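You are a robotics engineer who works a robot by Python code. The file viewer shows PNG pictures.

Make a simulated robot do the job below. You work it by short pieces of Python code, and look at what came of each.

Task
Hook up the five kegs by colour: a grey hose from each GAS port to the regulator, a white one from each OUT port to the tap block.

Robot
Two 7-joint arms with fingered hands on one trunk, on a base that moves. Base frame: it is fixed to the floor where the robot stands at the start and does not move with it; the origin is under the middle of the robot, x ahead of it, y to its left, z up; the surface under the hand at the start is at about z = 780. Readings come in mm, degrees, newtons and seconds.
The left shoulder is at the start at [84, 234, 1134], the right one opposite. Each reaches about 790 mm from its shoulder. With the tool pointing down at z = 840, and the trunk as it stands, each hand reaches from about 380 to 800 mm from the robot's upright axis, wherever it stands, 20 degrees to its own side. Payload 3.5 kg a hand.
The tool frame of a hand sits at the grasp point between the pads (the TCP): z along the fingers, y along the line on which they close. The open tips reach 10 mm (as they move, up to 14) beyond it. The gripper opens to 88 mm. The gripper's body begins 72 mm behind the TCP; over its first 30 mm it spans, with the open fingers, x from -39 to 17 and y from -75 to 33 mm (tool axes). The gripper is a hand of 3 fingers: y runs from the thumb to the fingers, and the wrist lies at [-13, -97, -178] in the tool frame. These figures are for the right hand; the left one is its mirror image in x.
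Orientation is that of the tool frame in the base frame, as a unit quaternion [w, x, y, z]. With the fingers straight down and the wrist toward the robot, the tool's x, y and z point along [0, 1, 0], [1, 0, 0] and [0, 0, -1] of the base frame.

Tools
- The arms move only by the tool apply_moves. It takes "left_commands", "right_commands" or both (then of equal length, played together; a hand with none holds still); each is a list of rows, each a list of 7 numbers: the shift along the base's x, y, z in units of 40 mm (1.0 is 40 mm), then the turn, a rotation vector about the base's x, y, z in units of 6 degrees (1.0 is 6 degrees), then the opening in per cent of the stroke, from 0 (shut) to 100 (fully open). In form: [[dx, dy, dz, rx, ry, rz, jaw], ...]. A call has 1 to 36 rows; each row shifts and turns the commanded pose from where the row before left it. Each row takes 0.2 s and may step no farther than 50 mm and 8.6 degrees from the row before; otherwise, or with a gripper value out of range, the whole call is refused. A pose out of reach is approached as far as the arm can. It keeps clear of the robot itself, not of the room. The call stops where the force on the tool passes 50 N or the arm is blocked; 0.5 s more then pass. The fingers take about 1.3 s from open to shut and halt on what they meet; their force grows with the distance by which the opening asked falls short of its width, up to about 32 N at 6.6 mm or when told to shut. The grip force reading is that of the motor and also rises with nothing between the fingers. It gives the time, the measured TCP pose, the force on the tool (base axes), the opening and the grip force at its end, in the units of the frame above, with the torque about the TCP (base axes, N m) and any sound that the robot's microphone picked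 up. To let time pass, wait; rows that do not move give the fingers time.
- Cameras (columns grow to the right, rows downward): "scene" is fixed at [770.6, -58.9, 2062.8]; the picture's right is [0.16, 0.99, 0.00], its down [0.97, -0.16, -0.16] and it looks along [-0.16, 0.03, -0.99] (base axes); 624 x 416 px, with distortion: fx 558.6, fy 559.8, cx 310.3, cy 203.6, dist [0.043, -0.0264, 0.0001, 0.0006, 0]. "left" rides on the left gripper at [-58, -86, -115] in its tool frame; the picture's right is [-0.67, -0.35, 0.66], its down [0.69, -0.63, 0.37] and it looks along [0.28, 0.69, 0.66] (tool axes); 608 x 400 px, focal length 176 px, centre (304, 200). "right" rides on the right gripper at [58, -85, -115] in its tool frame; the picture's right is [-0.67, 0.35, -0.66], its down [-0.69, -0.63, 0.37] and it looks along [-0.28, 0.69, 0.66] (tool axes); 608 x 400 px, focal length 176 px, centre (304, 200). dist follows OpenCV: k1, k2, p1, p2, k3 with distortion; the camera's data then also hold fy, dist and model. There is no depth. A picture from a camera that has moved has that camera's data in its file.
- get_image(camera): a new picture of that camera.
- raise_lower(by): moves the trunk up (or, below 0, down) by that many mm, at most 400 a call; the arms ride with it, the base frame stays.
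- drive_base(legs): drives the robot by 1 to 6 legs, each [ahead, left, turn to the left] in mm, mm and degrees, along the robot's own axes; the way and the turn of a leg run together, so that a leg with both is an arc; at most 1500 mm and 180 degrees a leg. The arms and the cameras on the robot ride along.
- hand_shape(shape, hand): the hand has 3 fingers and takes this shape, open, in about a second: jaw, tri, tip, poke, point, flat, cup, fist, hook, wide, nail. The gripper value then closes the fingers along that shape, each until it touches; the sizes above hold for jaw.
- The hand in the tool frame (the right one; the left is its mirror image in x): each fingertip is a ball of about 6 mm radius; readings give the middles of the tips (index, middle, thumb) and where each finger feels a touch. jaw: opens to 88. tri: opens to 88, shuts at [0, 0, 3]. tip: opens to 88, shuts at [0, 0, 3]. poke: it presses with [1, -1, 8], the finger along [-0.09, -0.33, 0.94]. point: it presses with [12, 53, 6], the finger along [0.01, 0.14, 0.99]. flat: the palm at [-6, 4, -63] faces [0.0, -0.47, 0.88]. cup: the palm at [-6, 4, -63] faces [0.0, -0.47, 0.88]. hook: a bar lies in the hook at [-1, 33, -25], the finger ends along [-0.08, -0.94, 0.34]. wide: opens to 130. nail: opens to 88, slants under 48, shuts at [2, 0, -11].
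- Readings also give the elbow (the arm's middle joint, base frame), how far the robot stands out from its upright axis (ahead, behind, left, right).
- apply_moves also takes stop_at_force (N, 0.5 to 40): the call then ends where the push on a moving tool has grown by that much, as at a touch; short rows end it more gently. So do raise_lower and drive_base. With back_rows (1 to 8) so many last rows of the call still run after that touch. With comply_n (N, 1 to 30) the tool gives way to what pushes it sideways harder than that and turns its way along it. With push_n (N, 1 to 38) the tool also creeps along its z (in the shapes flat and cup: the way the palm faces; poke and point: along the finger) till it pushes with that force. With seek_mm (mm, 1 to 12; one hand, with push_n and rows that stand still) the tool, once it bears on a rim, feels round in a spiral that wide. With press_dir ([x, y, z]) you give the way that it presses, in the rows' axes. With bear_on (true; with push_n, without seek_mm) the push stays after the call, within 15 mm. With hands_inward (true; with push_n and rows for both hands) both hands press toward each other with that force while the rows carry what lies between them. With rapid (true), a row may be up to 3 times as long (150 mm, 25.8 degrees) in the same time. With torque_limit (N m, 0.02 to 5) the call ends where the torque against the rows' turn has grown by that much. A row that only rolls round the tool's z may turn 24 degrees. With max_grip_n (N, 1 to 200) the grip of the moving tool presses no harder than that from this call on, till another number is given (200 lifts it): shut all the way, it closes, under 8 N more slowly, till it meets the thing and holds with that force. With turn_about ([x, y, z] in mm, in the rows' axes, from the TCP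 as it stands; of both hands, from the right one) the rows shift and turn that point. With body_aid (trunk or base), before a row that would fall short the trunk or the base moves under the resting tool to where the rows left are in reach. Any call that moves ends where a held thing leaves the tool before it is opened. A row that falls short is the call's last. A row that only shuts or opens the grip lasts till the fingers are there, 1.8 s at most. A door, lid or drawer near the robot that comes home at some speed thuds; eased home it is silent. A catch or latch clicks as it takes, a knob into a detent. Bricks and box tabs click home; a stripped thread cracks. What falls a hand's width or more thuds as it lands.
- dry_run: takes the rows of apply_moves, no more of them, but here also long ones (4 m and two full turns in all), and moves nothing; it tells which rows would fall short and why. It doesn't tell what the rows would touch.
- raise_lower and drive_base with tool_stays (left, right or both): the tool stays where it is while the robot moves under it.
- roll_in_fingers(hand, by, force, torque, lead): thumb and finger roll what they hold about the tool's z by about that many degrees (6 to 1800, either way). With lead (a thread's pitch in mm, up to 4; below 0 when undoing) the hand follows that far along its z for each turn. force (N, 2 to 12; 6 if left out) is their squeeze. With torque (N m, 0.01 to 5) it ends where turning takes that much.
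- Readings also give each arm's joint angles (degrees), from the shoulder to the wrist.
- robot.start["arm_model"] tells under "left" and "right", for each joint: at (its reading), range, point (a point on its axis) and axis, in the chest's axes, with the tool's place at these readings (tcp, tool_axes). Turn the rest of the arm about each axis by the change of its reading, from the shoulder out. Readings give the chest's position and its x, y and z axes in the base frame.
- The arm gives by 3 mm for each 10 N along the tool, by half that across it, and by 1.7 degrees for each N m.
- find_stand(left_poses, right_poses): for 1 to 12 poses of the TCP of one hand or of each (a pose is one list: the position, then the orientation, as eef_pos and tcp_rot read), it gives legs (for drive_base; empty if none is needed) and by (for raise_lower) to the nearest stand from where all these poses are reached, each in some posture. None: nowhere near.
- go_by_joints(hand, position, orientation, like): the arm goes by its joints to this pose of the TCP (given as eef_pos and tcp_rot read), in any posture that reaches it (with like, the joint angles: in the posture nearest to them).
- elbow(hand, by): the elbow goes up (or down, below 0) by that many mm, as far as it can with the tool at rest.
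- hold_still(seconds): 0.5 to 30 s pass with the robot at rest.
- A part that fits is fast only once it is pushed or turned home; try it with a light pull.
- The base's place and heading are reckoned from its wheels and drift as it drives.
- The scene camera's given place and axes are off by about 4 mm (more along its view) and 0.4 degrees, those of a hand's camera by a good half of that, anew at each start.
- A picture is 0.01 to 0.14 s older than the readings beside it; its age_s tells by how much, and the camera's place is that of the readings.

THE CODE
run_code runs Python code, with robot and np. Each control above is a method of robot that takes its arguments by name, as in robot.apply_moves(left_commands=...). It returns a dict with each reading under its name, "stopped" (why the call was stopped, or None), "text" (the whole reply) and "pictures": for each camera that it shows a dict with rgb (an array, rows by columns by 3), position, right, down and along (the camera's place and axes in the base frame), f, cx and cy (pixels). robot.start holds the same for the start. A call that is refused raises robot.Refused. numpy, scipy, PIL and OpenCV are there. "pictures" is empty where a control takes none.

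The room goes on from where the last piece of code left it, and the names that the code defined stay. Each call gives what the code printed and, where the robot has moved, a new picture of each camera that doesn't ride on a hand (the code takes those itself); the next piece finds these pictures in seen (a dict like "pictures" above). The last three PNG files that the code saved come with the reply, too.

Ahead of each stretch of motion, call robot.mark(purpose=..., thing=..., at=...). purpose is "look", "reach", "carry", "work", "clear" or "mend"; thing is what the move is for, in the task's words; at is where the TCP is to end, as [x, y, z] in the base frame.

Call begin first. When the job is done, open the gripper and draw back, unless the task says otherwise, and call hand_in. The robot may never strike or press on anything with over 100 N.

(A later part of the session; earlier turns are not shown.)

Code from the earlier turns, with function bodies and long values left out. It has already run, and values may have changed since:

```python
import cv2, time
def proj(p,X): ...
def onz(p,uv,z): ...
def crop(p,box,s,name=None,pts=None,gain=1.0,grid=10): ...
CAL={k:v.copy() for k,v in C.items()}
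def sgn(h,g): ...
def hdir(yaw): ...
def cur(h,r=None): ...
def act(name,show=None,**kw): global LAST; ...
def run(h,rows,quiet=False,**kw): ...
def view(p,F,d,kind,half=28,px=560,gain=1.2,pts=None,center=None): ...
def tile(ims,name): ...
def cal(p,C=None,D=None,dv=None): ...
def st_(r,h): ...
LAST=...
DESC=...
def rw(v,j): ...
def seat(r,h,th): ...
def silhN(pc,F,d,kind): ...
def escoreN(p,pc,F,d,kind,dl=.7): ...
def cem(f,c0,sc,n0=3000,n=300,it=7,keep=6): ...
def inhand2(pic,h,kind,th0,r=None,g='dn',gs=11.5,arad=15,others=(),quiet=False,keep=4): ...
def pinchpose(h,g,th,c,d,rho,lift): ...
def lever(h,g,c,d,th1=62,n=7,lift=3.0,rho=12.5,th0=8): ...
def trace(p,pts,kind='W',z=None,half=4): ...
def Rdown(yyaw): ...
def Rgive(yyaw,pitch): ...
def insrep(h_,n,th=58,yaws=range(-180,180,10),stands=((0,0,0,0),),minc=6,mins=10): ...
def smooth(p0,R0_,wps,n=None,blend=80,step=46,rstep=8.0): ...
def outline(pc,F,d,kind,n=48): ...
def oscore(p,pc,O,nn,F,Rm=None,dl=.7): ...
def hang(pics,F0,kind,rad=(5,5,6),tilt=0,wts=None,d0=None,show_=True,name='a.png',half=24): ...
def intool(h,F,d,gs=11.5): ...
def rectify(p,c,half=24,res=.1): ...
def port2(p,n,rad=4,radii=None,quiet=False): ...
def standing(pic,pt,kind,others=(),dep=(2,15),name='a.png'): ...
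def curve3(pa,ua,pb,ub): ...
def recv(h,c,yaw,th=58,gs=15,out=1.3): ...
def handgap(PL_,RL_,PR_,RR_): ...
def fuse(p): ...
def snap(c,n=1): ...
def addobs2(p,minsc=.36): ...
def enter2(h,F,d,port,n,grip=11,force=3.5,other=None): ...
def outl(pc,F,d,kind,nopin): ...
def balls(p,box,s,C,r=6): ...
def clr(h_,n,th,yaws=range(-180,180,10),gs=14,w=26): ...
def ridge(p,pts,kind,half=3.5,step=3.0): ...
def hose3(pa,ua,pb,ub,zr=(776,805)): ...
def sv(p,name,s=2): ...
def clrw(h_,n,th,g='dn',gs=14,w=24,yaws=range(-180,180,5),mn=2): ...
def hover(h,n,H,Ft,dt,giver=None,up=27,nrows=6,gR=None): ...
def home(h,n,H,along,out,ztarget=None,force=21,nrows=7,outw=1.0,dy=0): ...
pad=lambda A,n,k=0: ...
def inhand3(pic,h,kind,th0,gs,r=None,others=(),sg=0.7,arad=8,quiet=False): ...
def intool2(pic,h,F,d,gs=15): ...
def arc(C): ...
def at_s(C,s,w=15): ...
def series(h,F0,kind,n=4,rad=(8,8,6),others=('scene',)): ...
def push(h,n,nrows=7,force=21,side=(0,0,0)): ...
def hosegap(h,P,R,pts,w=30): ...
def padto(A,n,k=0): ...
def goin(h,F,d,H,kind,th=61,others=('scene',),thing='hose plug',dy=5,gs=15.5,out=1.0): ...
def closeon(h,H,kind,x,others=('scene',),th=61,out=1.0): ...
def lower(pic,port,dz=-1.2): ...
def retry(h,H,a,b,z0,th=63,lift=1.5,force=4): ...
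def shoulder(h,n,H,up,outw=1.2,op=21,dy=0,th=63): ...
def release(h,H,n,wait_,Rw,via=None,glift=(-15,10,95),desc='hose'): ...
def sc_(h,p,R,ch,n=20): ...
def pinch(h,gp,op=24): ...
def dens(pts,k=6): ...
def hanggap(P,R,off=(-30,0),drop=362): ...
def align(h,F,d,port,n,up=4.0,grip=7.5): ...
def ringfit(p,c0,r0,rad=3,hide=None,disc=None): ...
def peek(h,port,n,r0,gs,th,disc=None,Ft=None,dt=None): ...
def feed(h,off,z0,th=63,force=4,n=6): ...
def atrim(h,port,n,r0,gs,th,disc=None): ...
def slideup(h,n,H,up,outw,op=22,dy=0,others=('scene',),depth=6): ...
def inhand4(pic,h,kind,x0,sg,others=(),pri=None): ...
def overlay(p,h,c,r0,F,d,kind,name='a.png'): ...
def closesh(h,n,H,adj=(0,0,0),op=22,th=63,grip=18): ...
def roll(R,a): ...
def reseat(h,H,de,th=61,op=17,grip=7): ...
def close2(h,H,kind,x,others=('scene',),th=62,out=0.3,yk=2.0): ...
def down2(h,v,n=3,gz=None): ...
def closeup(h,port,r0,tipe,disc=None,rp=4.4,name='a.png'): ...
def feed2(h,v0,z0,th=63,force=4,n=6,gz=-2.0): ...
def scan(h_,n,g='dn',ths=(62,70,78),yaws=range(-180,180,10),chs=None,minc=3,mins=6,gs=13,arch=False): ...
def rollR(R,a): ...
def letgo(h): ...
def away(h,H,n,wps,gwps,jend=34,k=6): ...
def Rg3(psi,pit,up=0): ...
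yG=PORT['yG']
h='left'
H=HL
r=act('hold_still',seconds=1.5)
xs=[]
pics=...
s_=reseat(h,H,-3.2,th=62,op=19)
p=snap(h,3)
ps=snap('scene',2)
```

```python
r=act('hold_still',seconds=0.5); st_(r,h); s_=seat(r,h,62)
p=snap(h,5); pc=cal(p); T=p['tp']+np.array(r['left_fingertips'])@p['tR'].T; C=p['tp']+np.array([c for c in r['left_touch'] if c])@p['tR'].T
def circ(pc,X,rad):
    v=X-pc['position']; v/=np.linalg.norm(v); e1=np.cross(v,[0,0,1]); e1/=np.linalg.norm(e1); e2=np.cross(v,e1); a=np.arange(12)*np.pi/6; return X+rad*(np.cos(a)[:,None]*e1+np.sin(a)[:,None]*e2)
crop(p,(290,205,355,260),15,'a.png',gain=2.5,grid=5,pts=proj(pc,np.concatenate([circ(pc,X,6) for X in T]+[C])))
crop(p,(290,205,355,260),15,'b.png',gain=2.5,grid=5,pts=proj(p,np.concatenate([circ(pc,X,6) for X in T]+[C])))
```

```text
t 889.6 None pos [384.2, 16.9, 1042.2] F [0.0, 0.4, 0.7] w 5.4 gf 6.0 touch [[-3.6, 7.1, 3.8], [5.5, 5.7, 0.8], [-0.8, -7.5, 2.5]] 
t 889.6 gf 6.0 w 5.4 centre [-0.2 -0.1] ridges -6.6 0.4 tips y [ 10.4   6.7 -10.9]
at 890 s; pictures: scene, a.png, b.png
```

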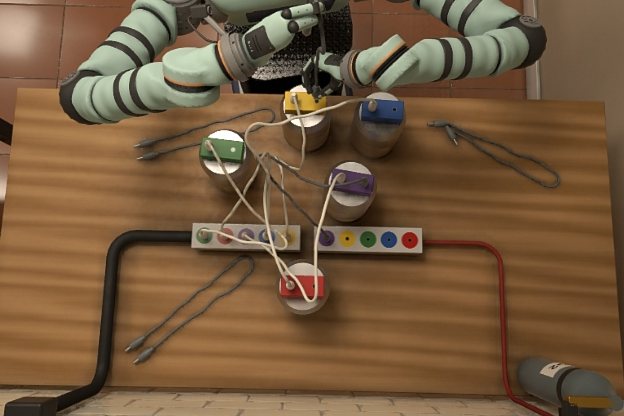

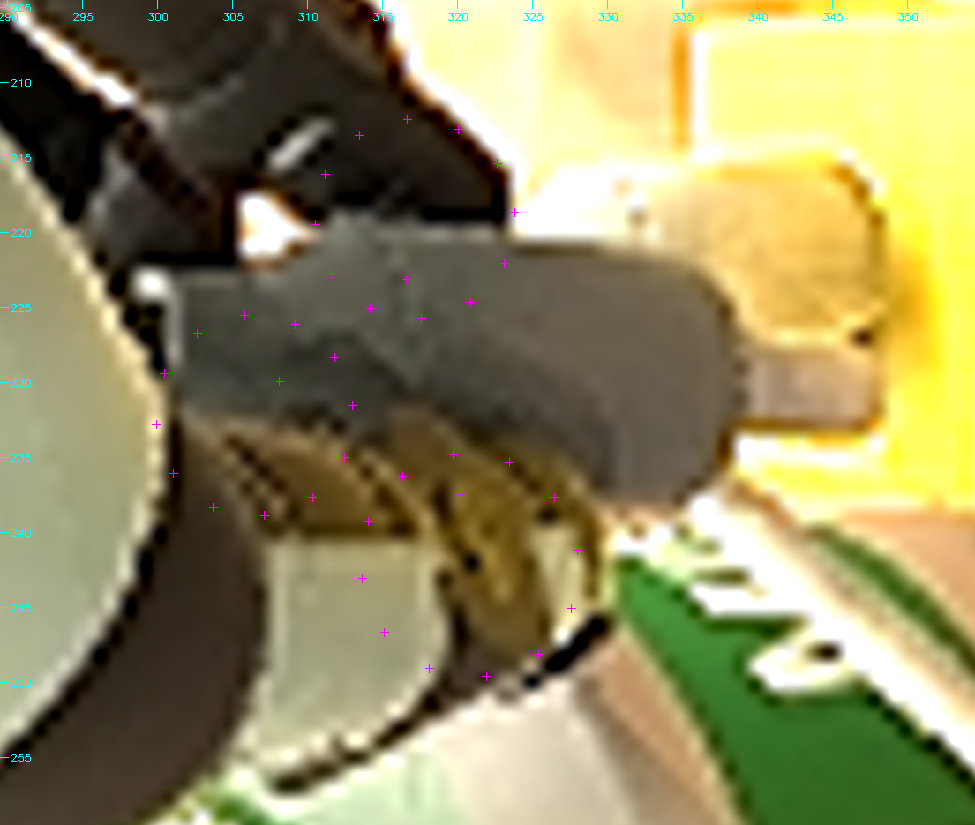

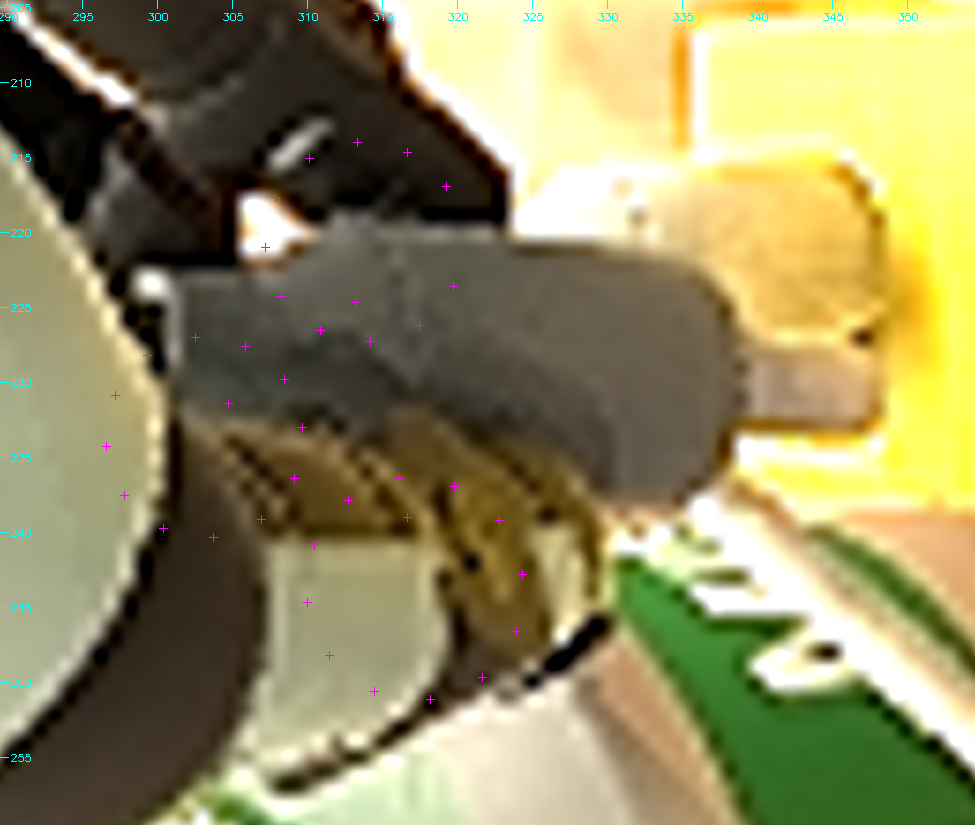

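```python
def seatpx(p,h,e,y,th=62,g='dn'):
    s=sgn(h,g); ev=np.array([s*np.sin(np.radians(th)),0,-np.cos(np.radians(th))]); dv=np.array([s*np.cos(np.radians(th)),0,np.sin(np.radians(th))]); X=e*ev+[0,y,0]+2.6*dv
    return np.ravel(proj(cal(p),p['tp']+p['tR']@X)).round(1)
for e,y in ((0,0),(-3,0),(-3,3),(-5,0)): print(e,y,seatpx(p,h,e,y))
def handmask(p):
    hsv=cv2.cvtColor(np.clip(p['rgb']/255,0,1).astype(np.float32),cv2.COLOR_RGB2HSV)
    green=(hsv[...,0]>65)&(hsv[...,0]<170)&(hsv[...,1]>0.08)&(hsv[...,1]<0.45); m=green.astype(np.uint8)
    pc=cal(p); hh=p['name']; T=p['tp']+np.array(LAST[hh+'_fingertips'][2])@p['tR'].T; B=p['tp']+p['tR']@np.array([2 if hh=='right' else -2,-22,-16.])
    for t in np.linspace(0,1,5):
        X=T*(1-t)+B*t; u=np.ravel(proj(pc,X)); cv2.circle(m,(int(round(u[0])),int(round(u[1]))),int(round((5+3*t)*176/np.linalg.norm(X-pc['position']))),1,-1)
    m=cv2.morphologyEx(m,cv2.MORPH_OPEN,np.ones((3,3),np.uint8)); p['mask']=cv2.erode(m,np.ones((3,3),np.uint8))>0; p.pop('maskd',None); return p
ps=snap('scene',3); F,d,Ft,dt=inhand4(p,h,'G',[17,-1.4,0.3,66,0],[1.3,1.5,1.2,6,5],others=[ps]); tile([view(q,F,d,'G') for q in (p,ps)],'a.png')
```

```text
0 0 [316.9 230.4]
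-3 0 [315.8 232.7]
-3 3 [314.4 230.1]
-5 0 [315.  234.2]
in hand: along 17.6 out -3.0 y 0.8 theta 69.8 side -4.2 score 0.509 | tip [ 386.6   15.1 1006.6] tilt 9.0
at 890 s; pictures: a.png
```

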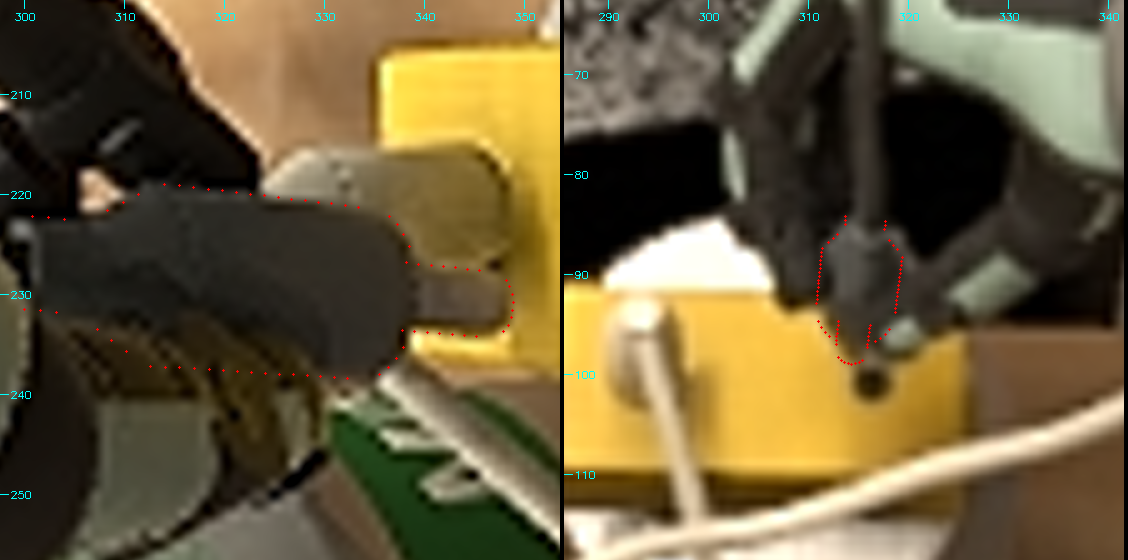

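```python
r=run(h,[rw([0,0,0],25),rw(-3.0*hdir(H),25)],quiet=True); r=act('hold_still',seconds=1.0); st_(r,h)
pics=[snap(h,2),snap('scene')]; F2,d2=hang(pics,np.array([384,15,1023.5]),'G',rad=(4,4,3),tilt=3,wts=[1,.6]); x=intool2(pics[0],h,F2,d2,15)
crop(pics[0],(273,205,363,275),10,'b.png',gain=2.0,grid=5)
```

```text
t 892.3 None pos [381.7, 19.4, 1042.6] F [0.1, -0.5, 0.4] w 21.2 gf 0.1 touch None 
front [ 382.    13.5 1020.3] d [0.0, -0.03, -1.0] scores [0.27, 0.5]
plug in tool: along 20.3 out 3.6 y 2.3 theta 63.4
at 893 s; pictures: scene, a.png, b.png
```

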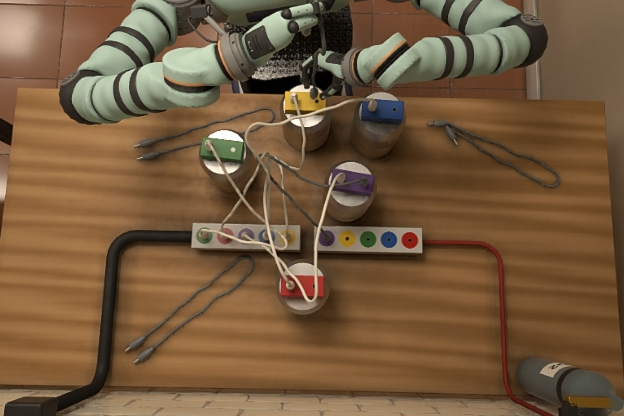

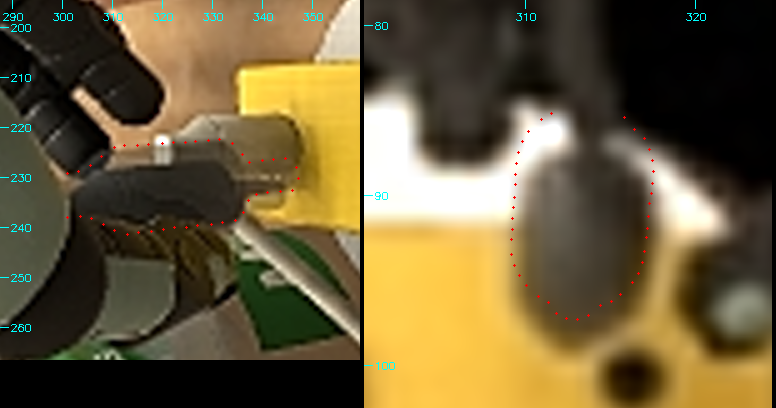

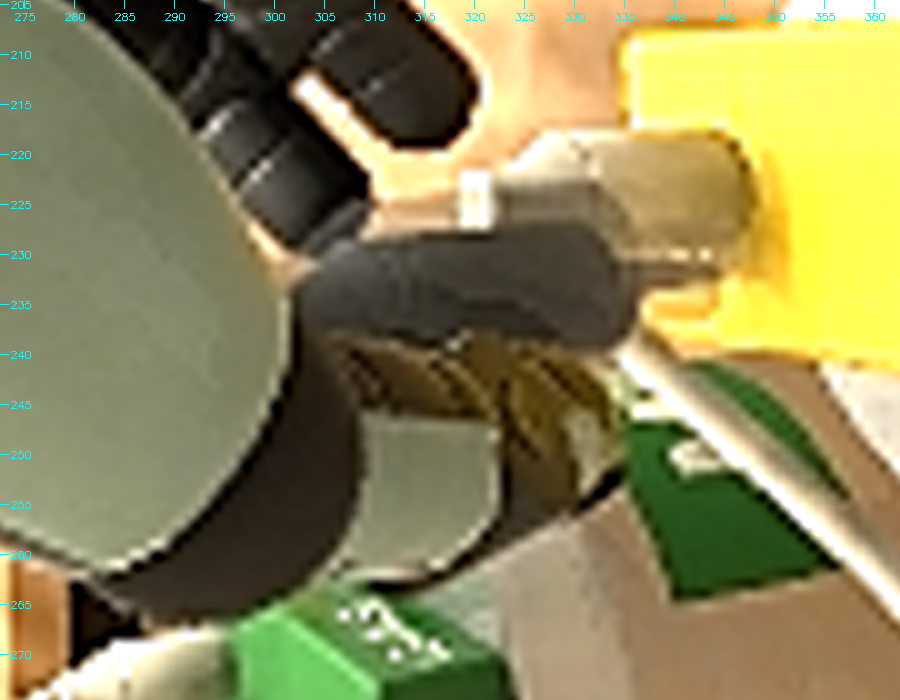

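```python
r=act('hold_still',seconds=3); xs=[]
for i in range(4):
    pics=[snap(h),snap('scene')]; F2,d2=hang(pics,np.array([383.5,13.5,1023]),'G',rad=(4,4,3),tilt=3,wts=[1,.6]); xs.append(intool2(pics[0],h,F2,d2,15))
print(np.mean(xs,0).round(1)); crop(pics[0],(273,205,363,275),10,'b.png',gain=2.0,grid=5)
```

```text
front [ 384.1   14.6 1023.6] d [-0.02, -0.03, -1.0] scores [0.38, 0.51]
plug in tool: along 16.9 out 4.1 y -0.4 theta 62.9
front [ 384.2   14.8 1024.3] d [-0.01, -0.02, -1.0] scores [0.38, 0.51]
plug in tool: along 16.2 out 4.0 y -0.4 theta 62.8
front [ 384.2   14.5 1023.6] d [-0.01, -0.04, -1.0] scores [0.37, 0.51]
plug in tool: along 17.0 out 4.1 y -0.4 theta 63.2
front [ 384.2   14.7 1024.1] d [-0.01, -0.03, -1.0] scores [0.37, 0.51]
plug in tool: along 16.4 out 4.0 y -0.4 theta 63.1
[16.6  4.1 -0.4]
at 896 s; pictures: scene, a.png, b.png
```

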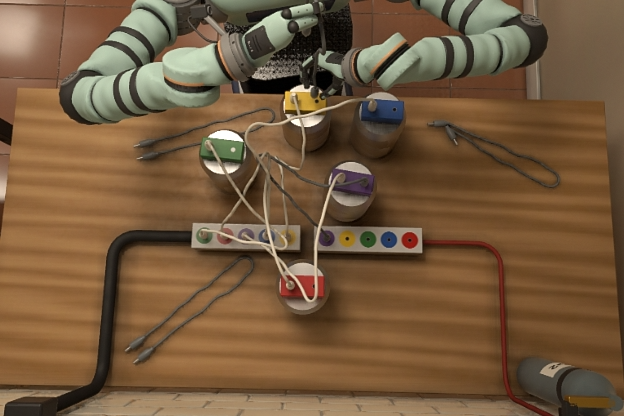

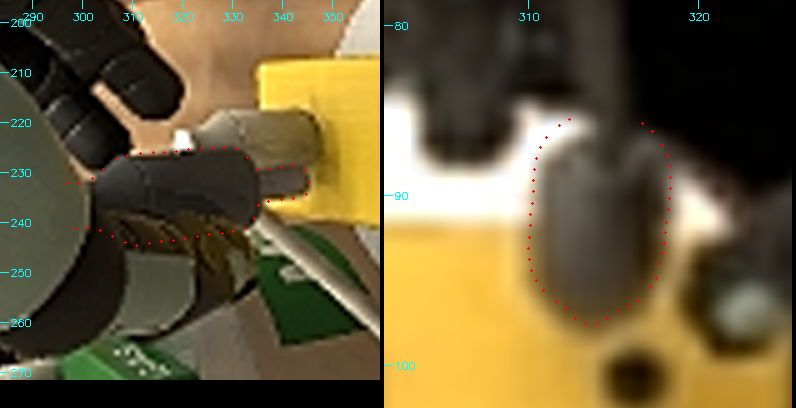

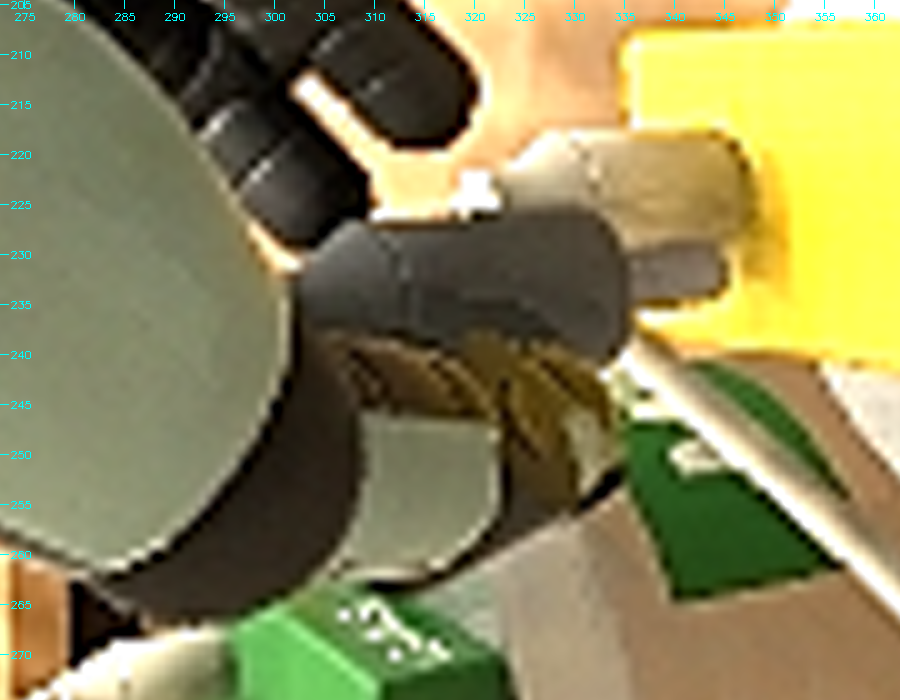

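```python
def close3(h,H,kind,F0,out,yk=1.5,th=62,others=('scene',),gs=16,g='dn'):
    R0_=cur(h)[1]; d0=np.array([0,0,-1.]); s=sgn(h,g)
    def err():
        p0,R0_=cur(h); c=R0_.T@(F0+[0,0,gs]-p0)-[0,0,3]; dt=R0_.T@d0; th_=np.arctan2(dt[2],dt[0]*s); e=np.array([-s*np.sin(th_),0,np.cos(th_)])
        return (c@e-out)*hdir(H)+(c[1]-yk)*R0_[:,1]+[0,0,-(c@dt)*.8]
    v=err(); r=run(h,[rw(v,25),rw([0,0,0],19)],quiet=True); v=err(); print('left over',v.round(1))
    rows=([rw(v*.8,19)] if abs(v@hdir(H))>.8 else [])+[rw([0,0,0],19)]; r=run(h,rows,quiet=True)
    r=run(h,[rw([0,0,0],0)],quiet=True,max_grip_n=7); st_(r,h); s_=seat(r,h,th if g=='dn' else 180-th); return s_
s_=close3(h,H,'G',np.array([384.2,14.6,1023.9]),1.3)
p=snap(h,3); ps=snap('scene',2); F,d,Ft,dt=inhand4(p,h,'G',[16.5,0,0.8,63,0],[1.3,2,1.2,6,5],others=[ps]); tile([view(q,F,d,'G') for q in (p,ps)],'a.png')
```

```text
left over [ 0.8 -0.5 -0.2]
t 899.2 None pos [383.7, 18.1, 1042.4] F [-0.2, -0.6, 0.0] w 9.0 gf 4.7 touch [[-3.6, 6.8, 4.4], [6.2, 6.8, 2.4], [2.3, -7.4, 3.4]] 
t 899.2 gf 4.7 w 9.0 centre [-3.2  0.3] ridges -5.3 1.1 tips y [ 10.1  10.7 -11.2]
in hand: along 16.4 out 2.0 y 1.4 theta 68.5 side -2.1 score 0.505 | tip [ 388.3   11.8 1008.8] tilt 6.9
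at 899 s; pictures: scene, a.png
```

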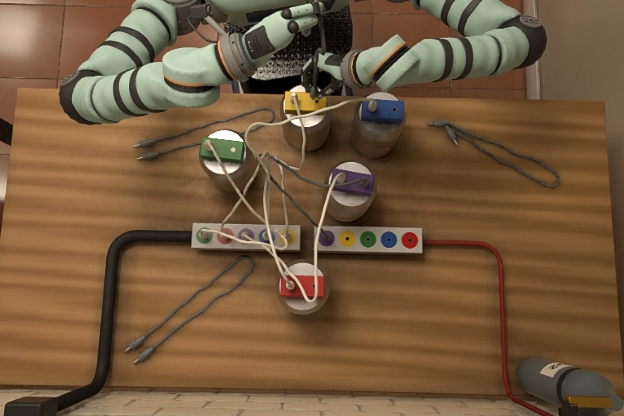

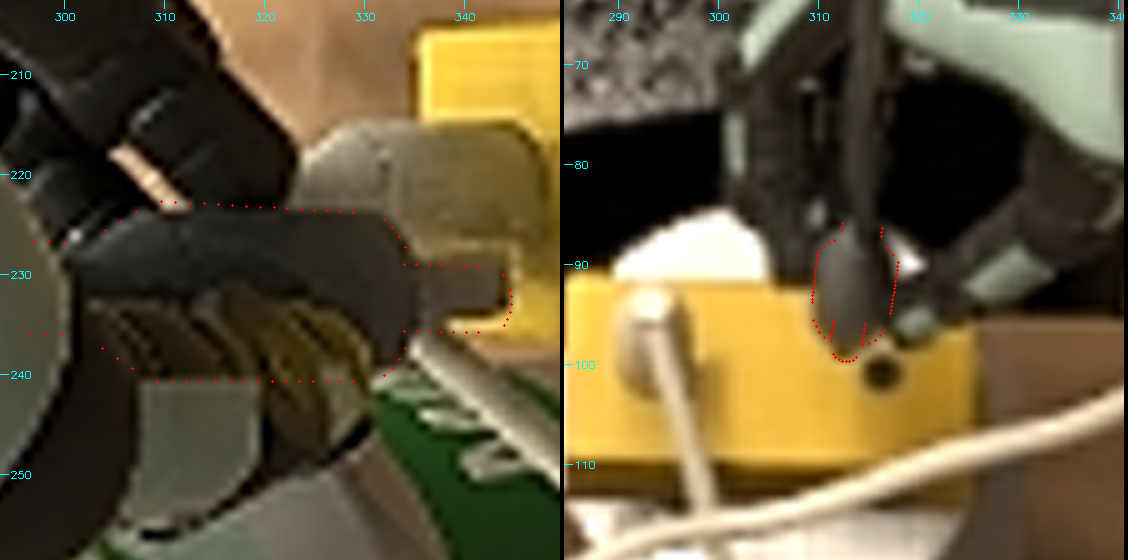

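```python
F,d,Ft,dt=inhand4(p,h,'G',[16.5,1.8,0.6,66,0],[1.2,.7,.6,5,4])
r=hover(h,'yG',H,Ft,dt,giver=yG+[0,0,27]-np.array([384.2,14.6,1023.9])+[0,0,-2],nrows=4); s_=seat(r,h,66)
r=act('hold_still',seconds=0.5); p=snap(h,5); ps=snap('scene',2); F,d,Ft,dt=inhand4(p,h,'G',[16.5,-s_[0]-1.4,s_[1]+.3,66,0],[1.2,.7,.6,5,4]); port=port2(p,'yG'); overlay(p,h,port,3.6,F,d,'G','b.png'); tile([view(q,F,d,'G') for q in (p,ps)],'a.png')
```

```text
in hand: along 16.8 out 2.0 y 0.7 theta 67.3 side 0.9 score 0.321 | tip [ 387.2   11.7 1008.3] tilt 5.4
t 900.5 None pos [380.5, 23.2, 1020.9] F [-0.1, 0.0, 0.1] w 8.5 gf 4.7 touch [[-3.0, 7.1, 3.4], [6.8, 7.1, 3.7], [1.9, -6.9, 2.6]] 
t 900.5 gf 4.7 w 8.5 centre [-3.3  0.7] ridges -5.4 1.5 tips y [ 10.1  10.7 -11.2]
in hand: along 16.6 out 1.8 y 0.9 theta 69.6 side -0.7 score 0.408 | tip [383.   19.5 986.3] tilt 2.8
port yG off [-2.3 -0.2] radii [3.9] score 0.64
tip-port [ 2.9 -0.7 12.4] hole px [351.5 229.2] tip px [342.2 232.6]
at 903 s; pictures: scene, b.png, a.png
```

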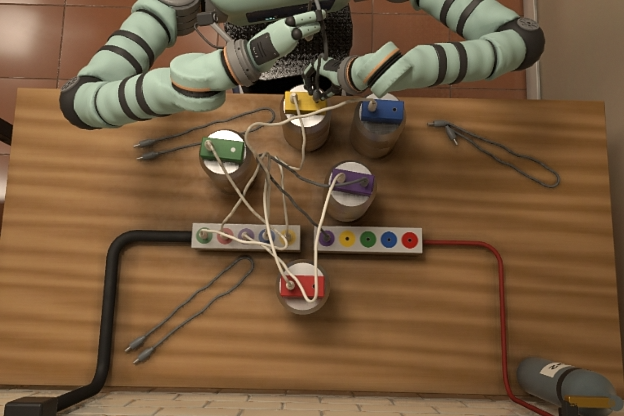

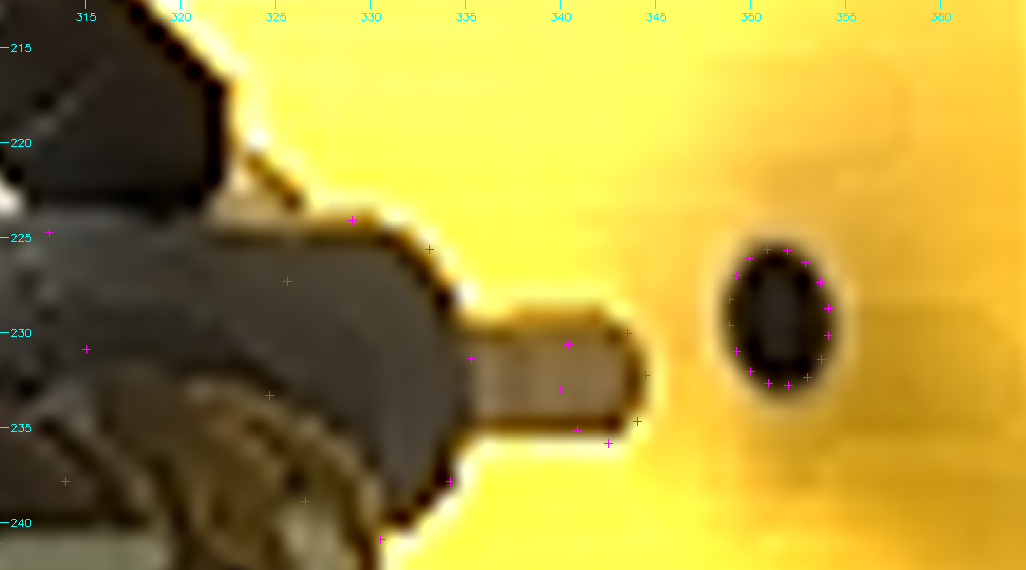

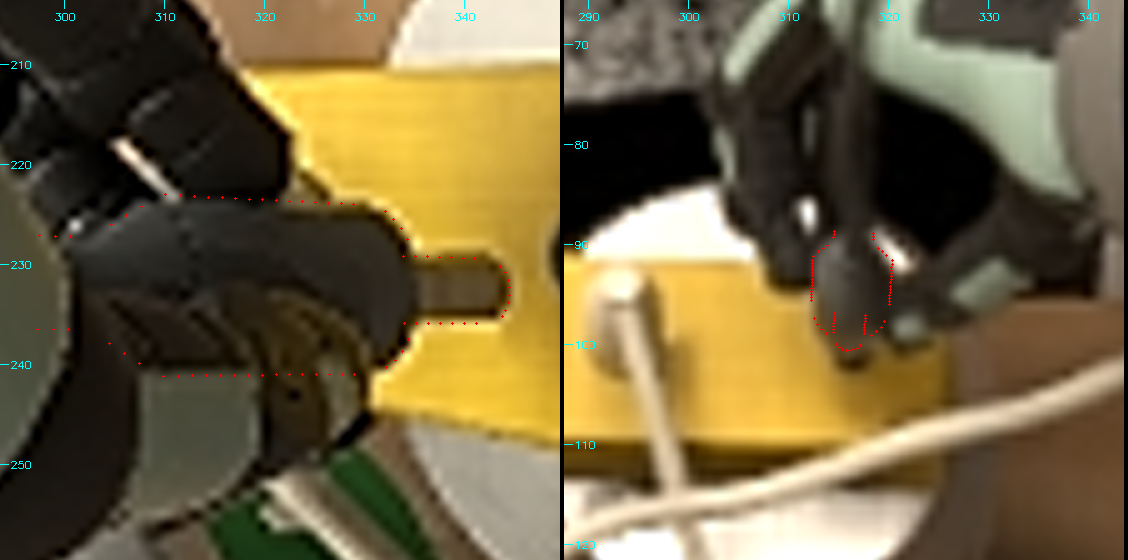

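```python
tip=onz(cal(p),(342.2,232.2),(F+15.5*d)[2]); v=port+[0,0,2.5]-tip
robot.mark(purpose='work',thing='push the plug into '+DESC['yG'],at=[float(x) for x in cur(h)[0]+v-[0,0,15]])
tipe=tip+down2(h,v); seat(LAST,h,67); p,c=closeup(h,port,3.7,tipe,rp=3.0)
```

```text
off [ 1.7 -1.3 -0. ] F [-0.2, -0.3, -0.3]
t 904.2 gf 5.1 w 8.7 centre [-4.1  0.2] ridges -4.7 1.8 tips y [ 10.1  10.7 -11. ]
port [381.5  21.  973.9] tip est - port [ 0.3 -2.1  2.5] hole px [344.8 231.6] tip px [341.4 232.3] above hole px [342.9 231.7] J [[0.15, 0.72, -0.76], [1.04, -0.12, 0.03]]
at 905 s; pictures: scene, a.png
```

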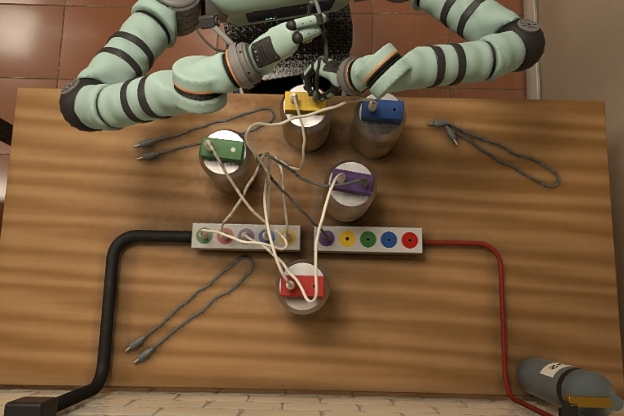

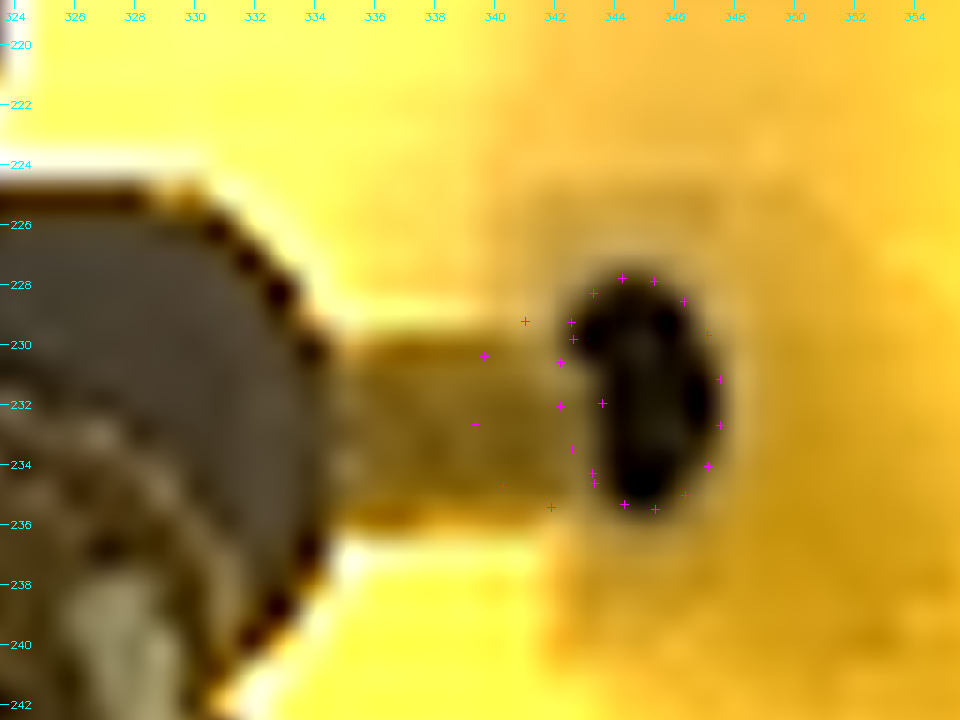

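```python
dv=down2(h,np.array([-1.0,1.7,-1.2]),n=1); tipe=tipe+dv; seat(LAST,h,67); p,c=closeup(h,c,3.7,tipe,rp=3.0)
```

```text
off [ 1.2  1.  -0.2] F [-0.3, -0.7, 0.3]
t 905.1 gf 5.1 w 8.7 centre [-5.2  0.2] ridges -6.0 1.5 tips y [  8.3  10.8 -10.6]
port [381.9  21.5 973.9] tip est - port [0.2 0.  1.1] hole px [343.7 232.6] tip px [342.9 232.9] above hole px [342.8 232.7] J [[0.15, 0.72, -0.77], [1.04, -0.12, 0.03]]
at 905 s; pictures: scene, a.png
```

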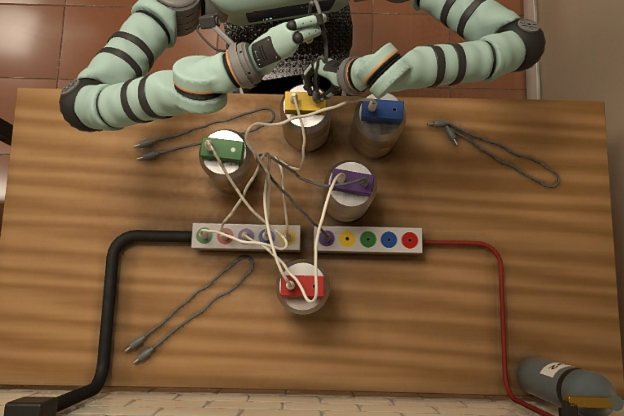

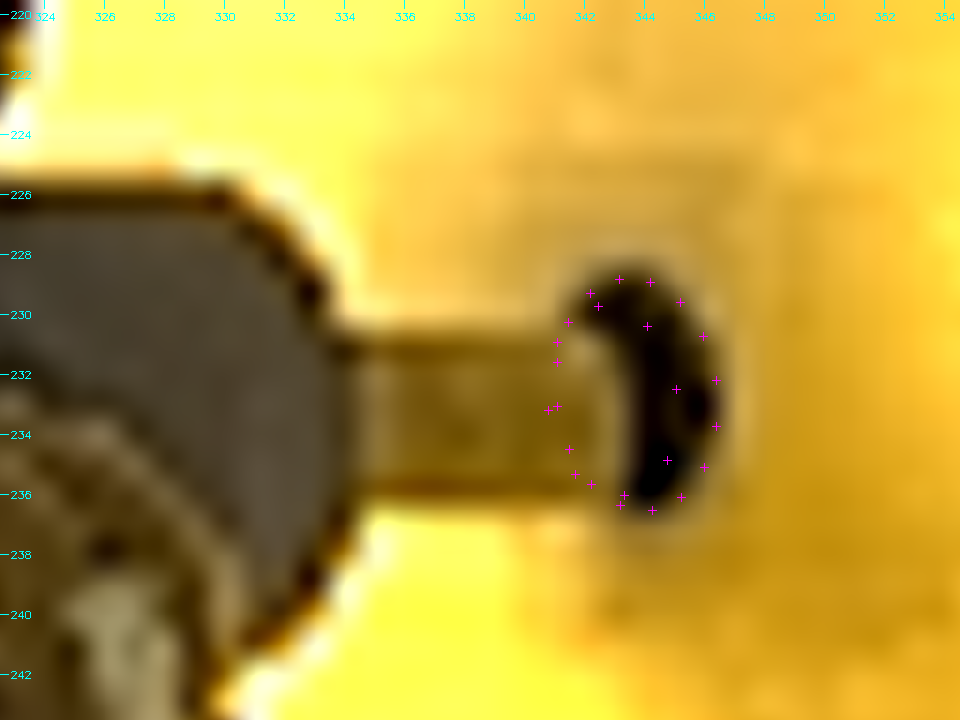

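```python
z0=cur(h)[0][2]-2.0; r=run(h,[rw([-0.7,1.1,0],0)],quiet=True); dep,p=feed2(h,(0,0),z0,th=67,force=3.5,n=6)
crop(p,(324,220,356,244),30,'b.png',gain=2.0,grid=2)
```

```text
t 907.2 stopped in row 5 (left hand): the force on the tool changed by as much as was asked; the commanded pose now lies on the row's line, as far along as the tool got pos [377.9, 27.2, 1003.0] F [0.7, 0.4, 0.0] w 6.9 gf 6.5 touch [[-1.4, 6.3, 3.6], [8.0, 6.8, 3.4], [2.5, -5.5, 3.2]] 
depth 4.7
t 907.2 gf 6.5 w 6.9 centre [-5.7  1. ] ridges -5.4 1.0 tips y [ 8.3 11.1 -8.6]
at 907 s; pictures: scene, a.png, b.png
```

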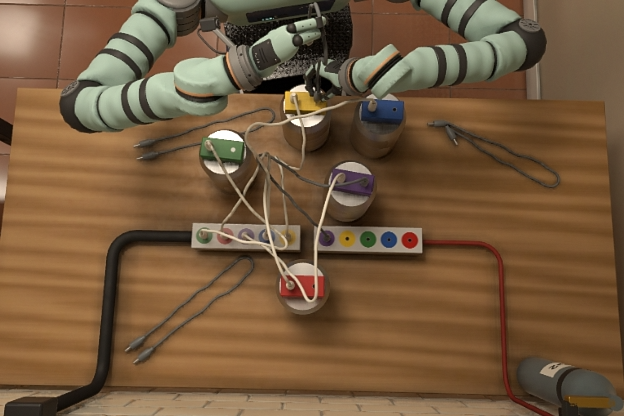

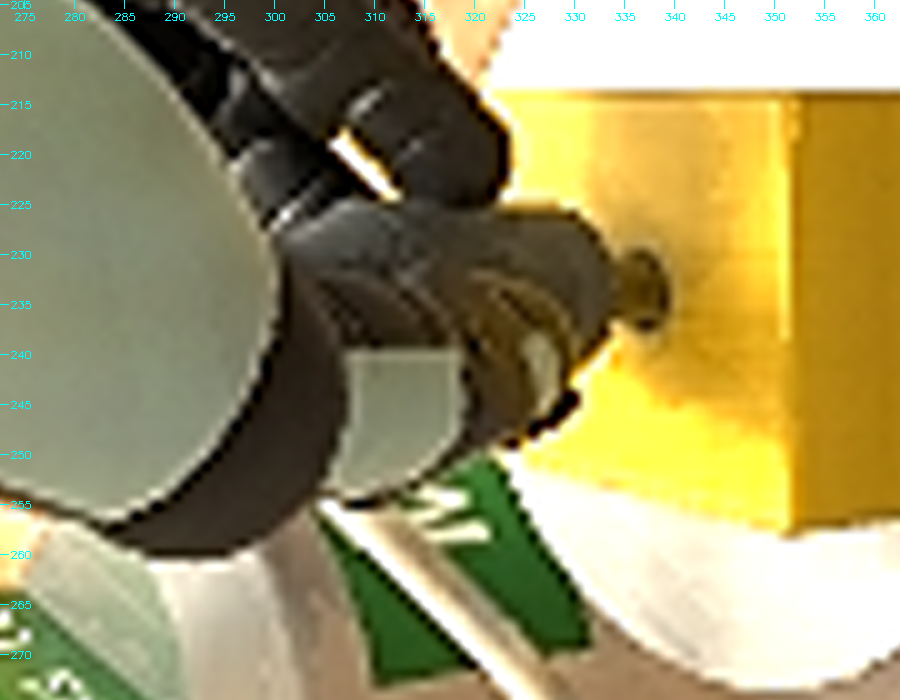

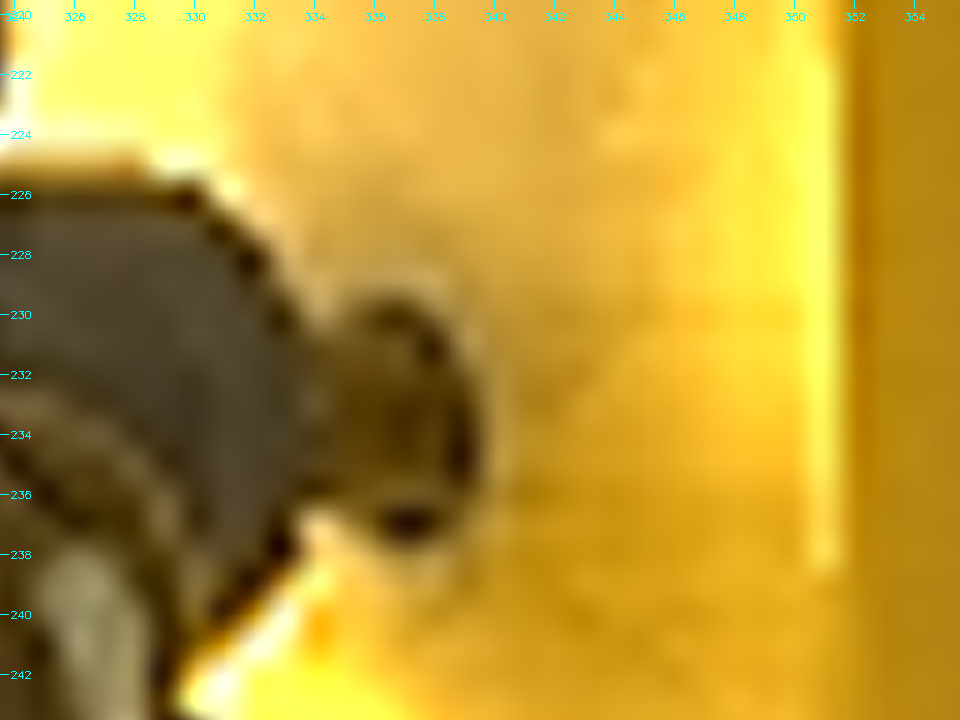

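```python
print(LAST['right_eef_pos'][2]-334)
p=slideup(h,'yG',H,11.3,3.0,op=22,dy=0); r=act('hold_still',seconds=0.5); p=snap(h,3); crop(p,(283,205,363,265),11,'b.png',gain=2.0,grid=5)
ps=snap('scene',2); F,d=hang([p,ps],c+[0,0,10],'G',rad=(2,2,3),tilt=4,wts=[1,.5]); print(intool2(p,h,F,d,28),cur(h)[0])
```

```text
981.3
t 909.4 None pos [380.7, 24.5, 1014.9] F [-0.1, 0.1, 0.3] w 19.2 gf 0.0 touch None 
front [380.5  20.1 984.6] d [0.01, -0.07, -1.0] scores [0.47, 0.39]
plug in tool: along 26.7 out 0.4 y 1.1 theta 71.3
(np.float64(26.712641431368993), np.float64(0.3685271272010713), np.float64(1.1422318320406946)) [ 380.6   24.6 1014.8]
at 910 s; pictures: scene, b.png, a.png
```

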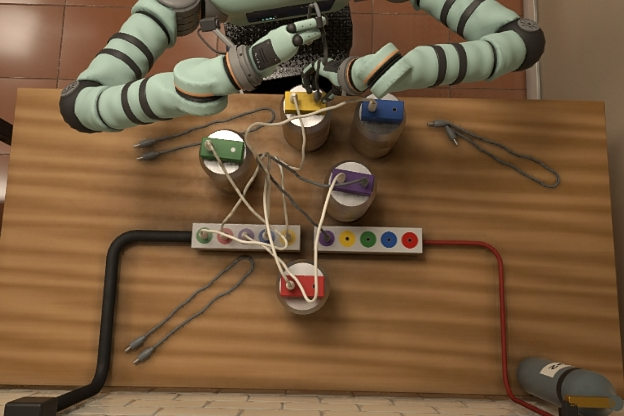

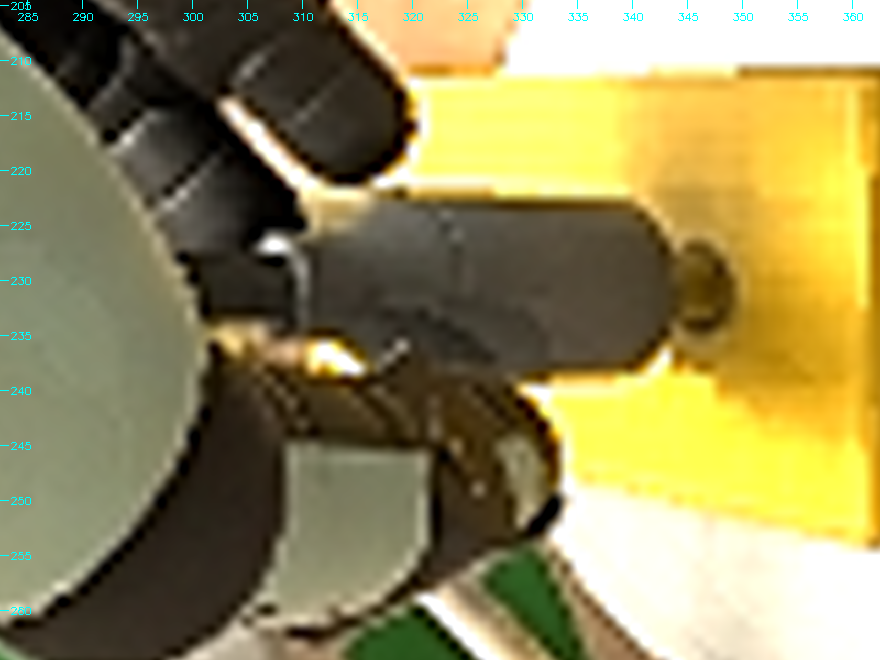

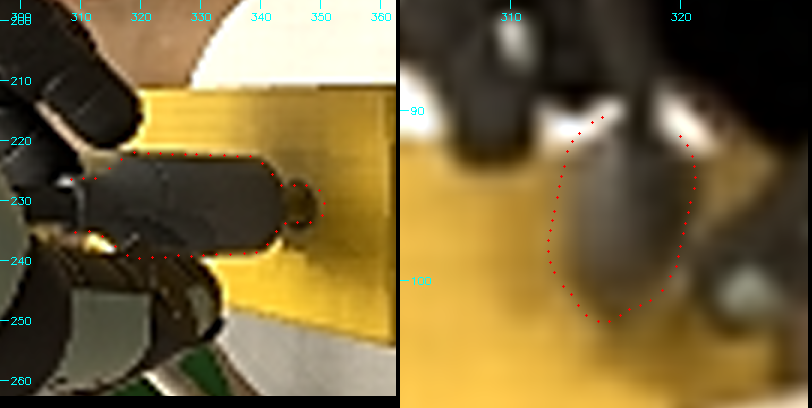

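```python
ok=closesh(h,'yG',H,adj=(-0.8,0,0.3),op=18,th=67); print(ok)
```

```text
t 912.1 None pos [380.5, 24.6, 1015.2] F [-0.4, -0.7, 1.8] w 5.8 gf 17.6 touch [[-4.0, 6.5, 4.9], [5.8, 5.8, 7.3], [1.0, -3.6, 4.3]] 
t 912.1 gf 17.6 w 5.8 centre [-3.8  1.5] ridges -5.7 0.8 tips y [ 9.4  9.3 -7.9]
TCP over port 41.3
True
at 912 s; pictures: scene, b.png
```

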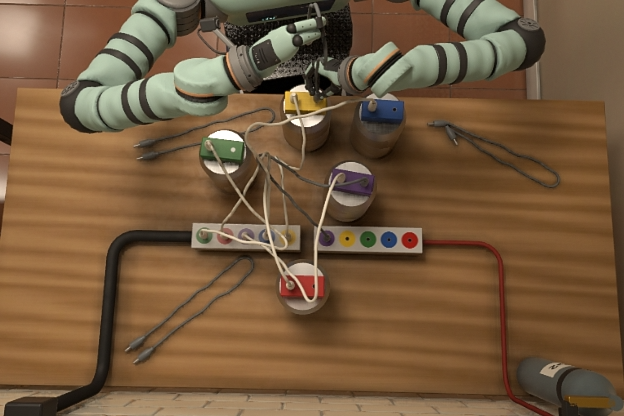

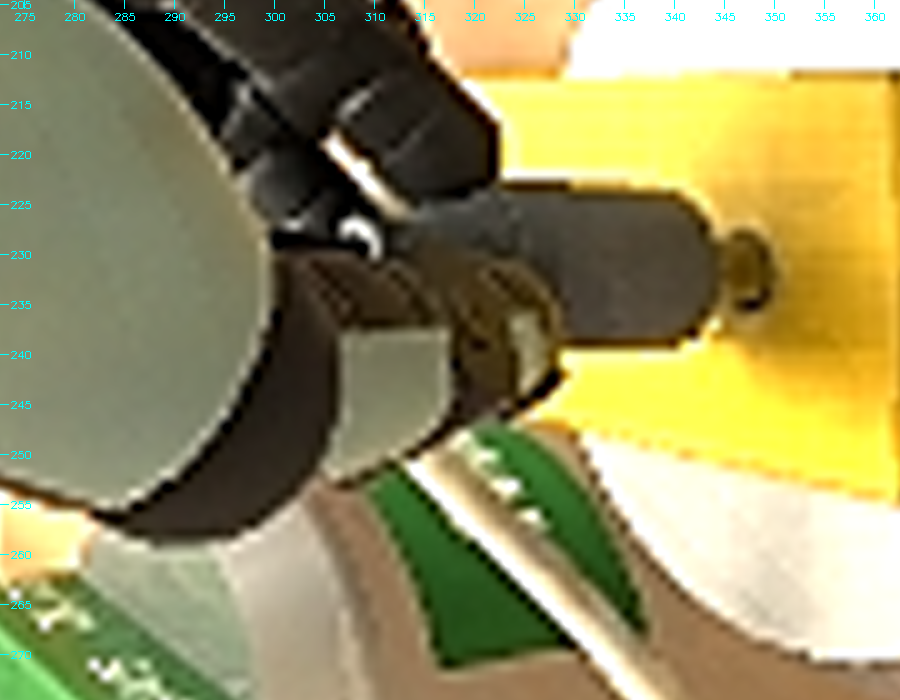

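```python
r=push(h,'yG',9,force=21); seat(r,h,67); p=snap(h,2); crop(p,(273,205,363,275),10,'a.png',gain=2.0,grid=5)
```

```text
t 914.6 stopped in row 9 (left hand): the force on the tool changed by as much as was asked; the commanded pose now lies on the row's line, as far along as the tool got pos [379.8, 25.1, 1003.8] F [1.5, -0.3, 4.5] w 6.1 gf 17.9 touch [[-1.5, 6.7, 5.0], [7.0, 5.5, 4.1], [2.8, -4.0, 2.9]] snap
went 11.4 TCP over port 29.9
t 914.6 gf 17.9 w 6.1 centre [-7.2  0.4] ridges -5.5 -0.3 tips y [ 8.4  9.2 -7.5]
at 915 s; pictures: scene, a.png
```

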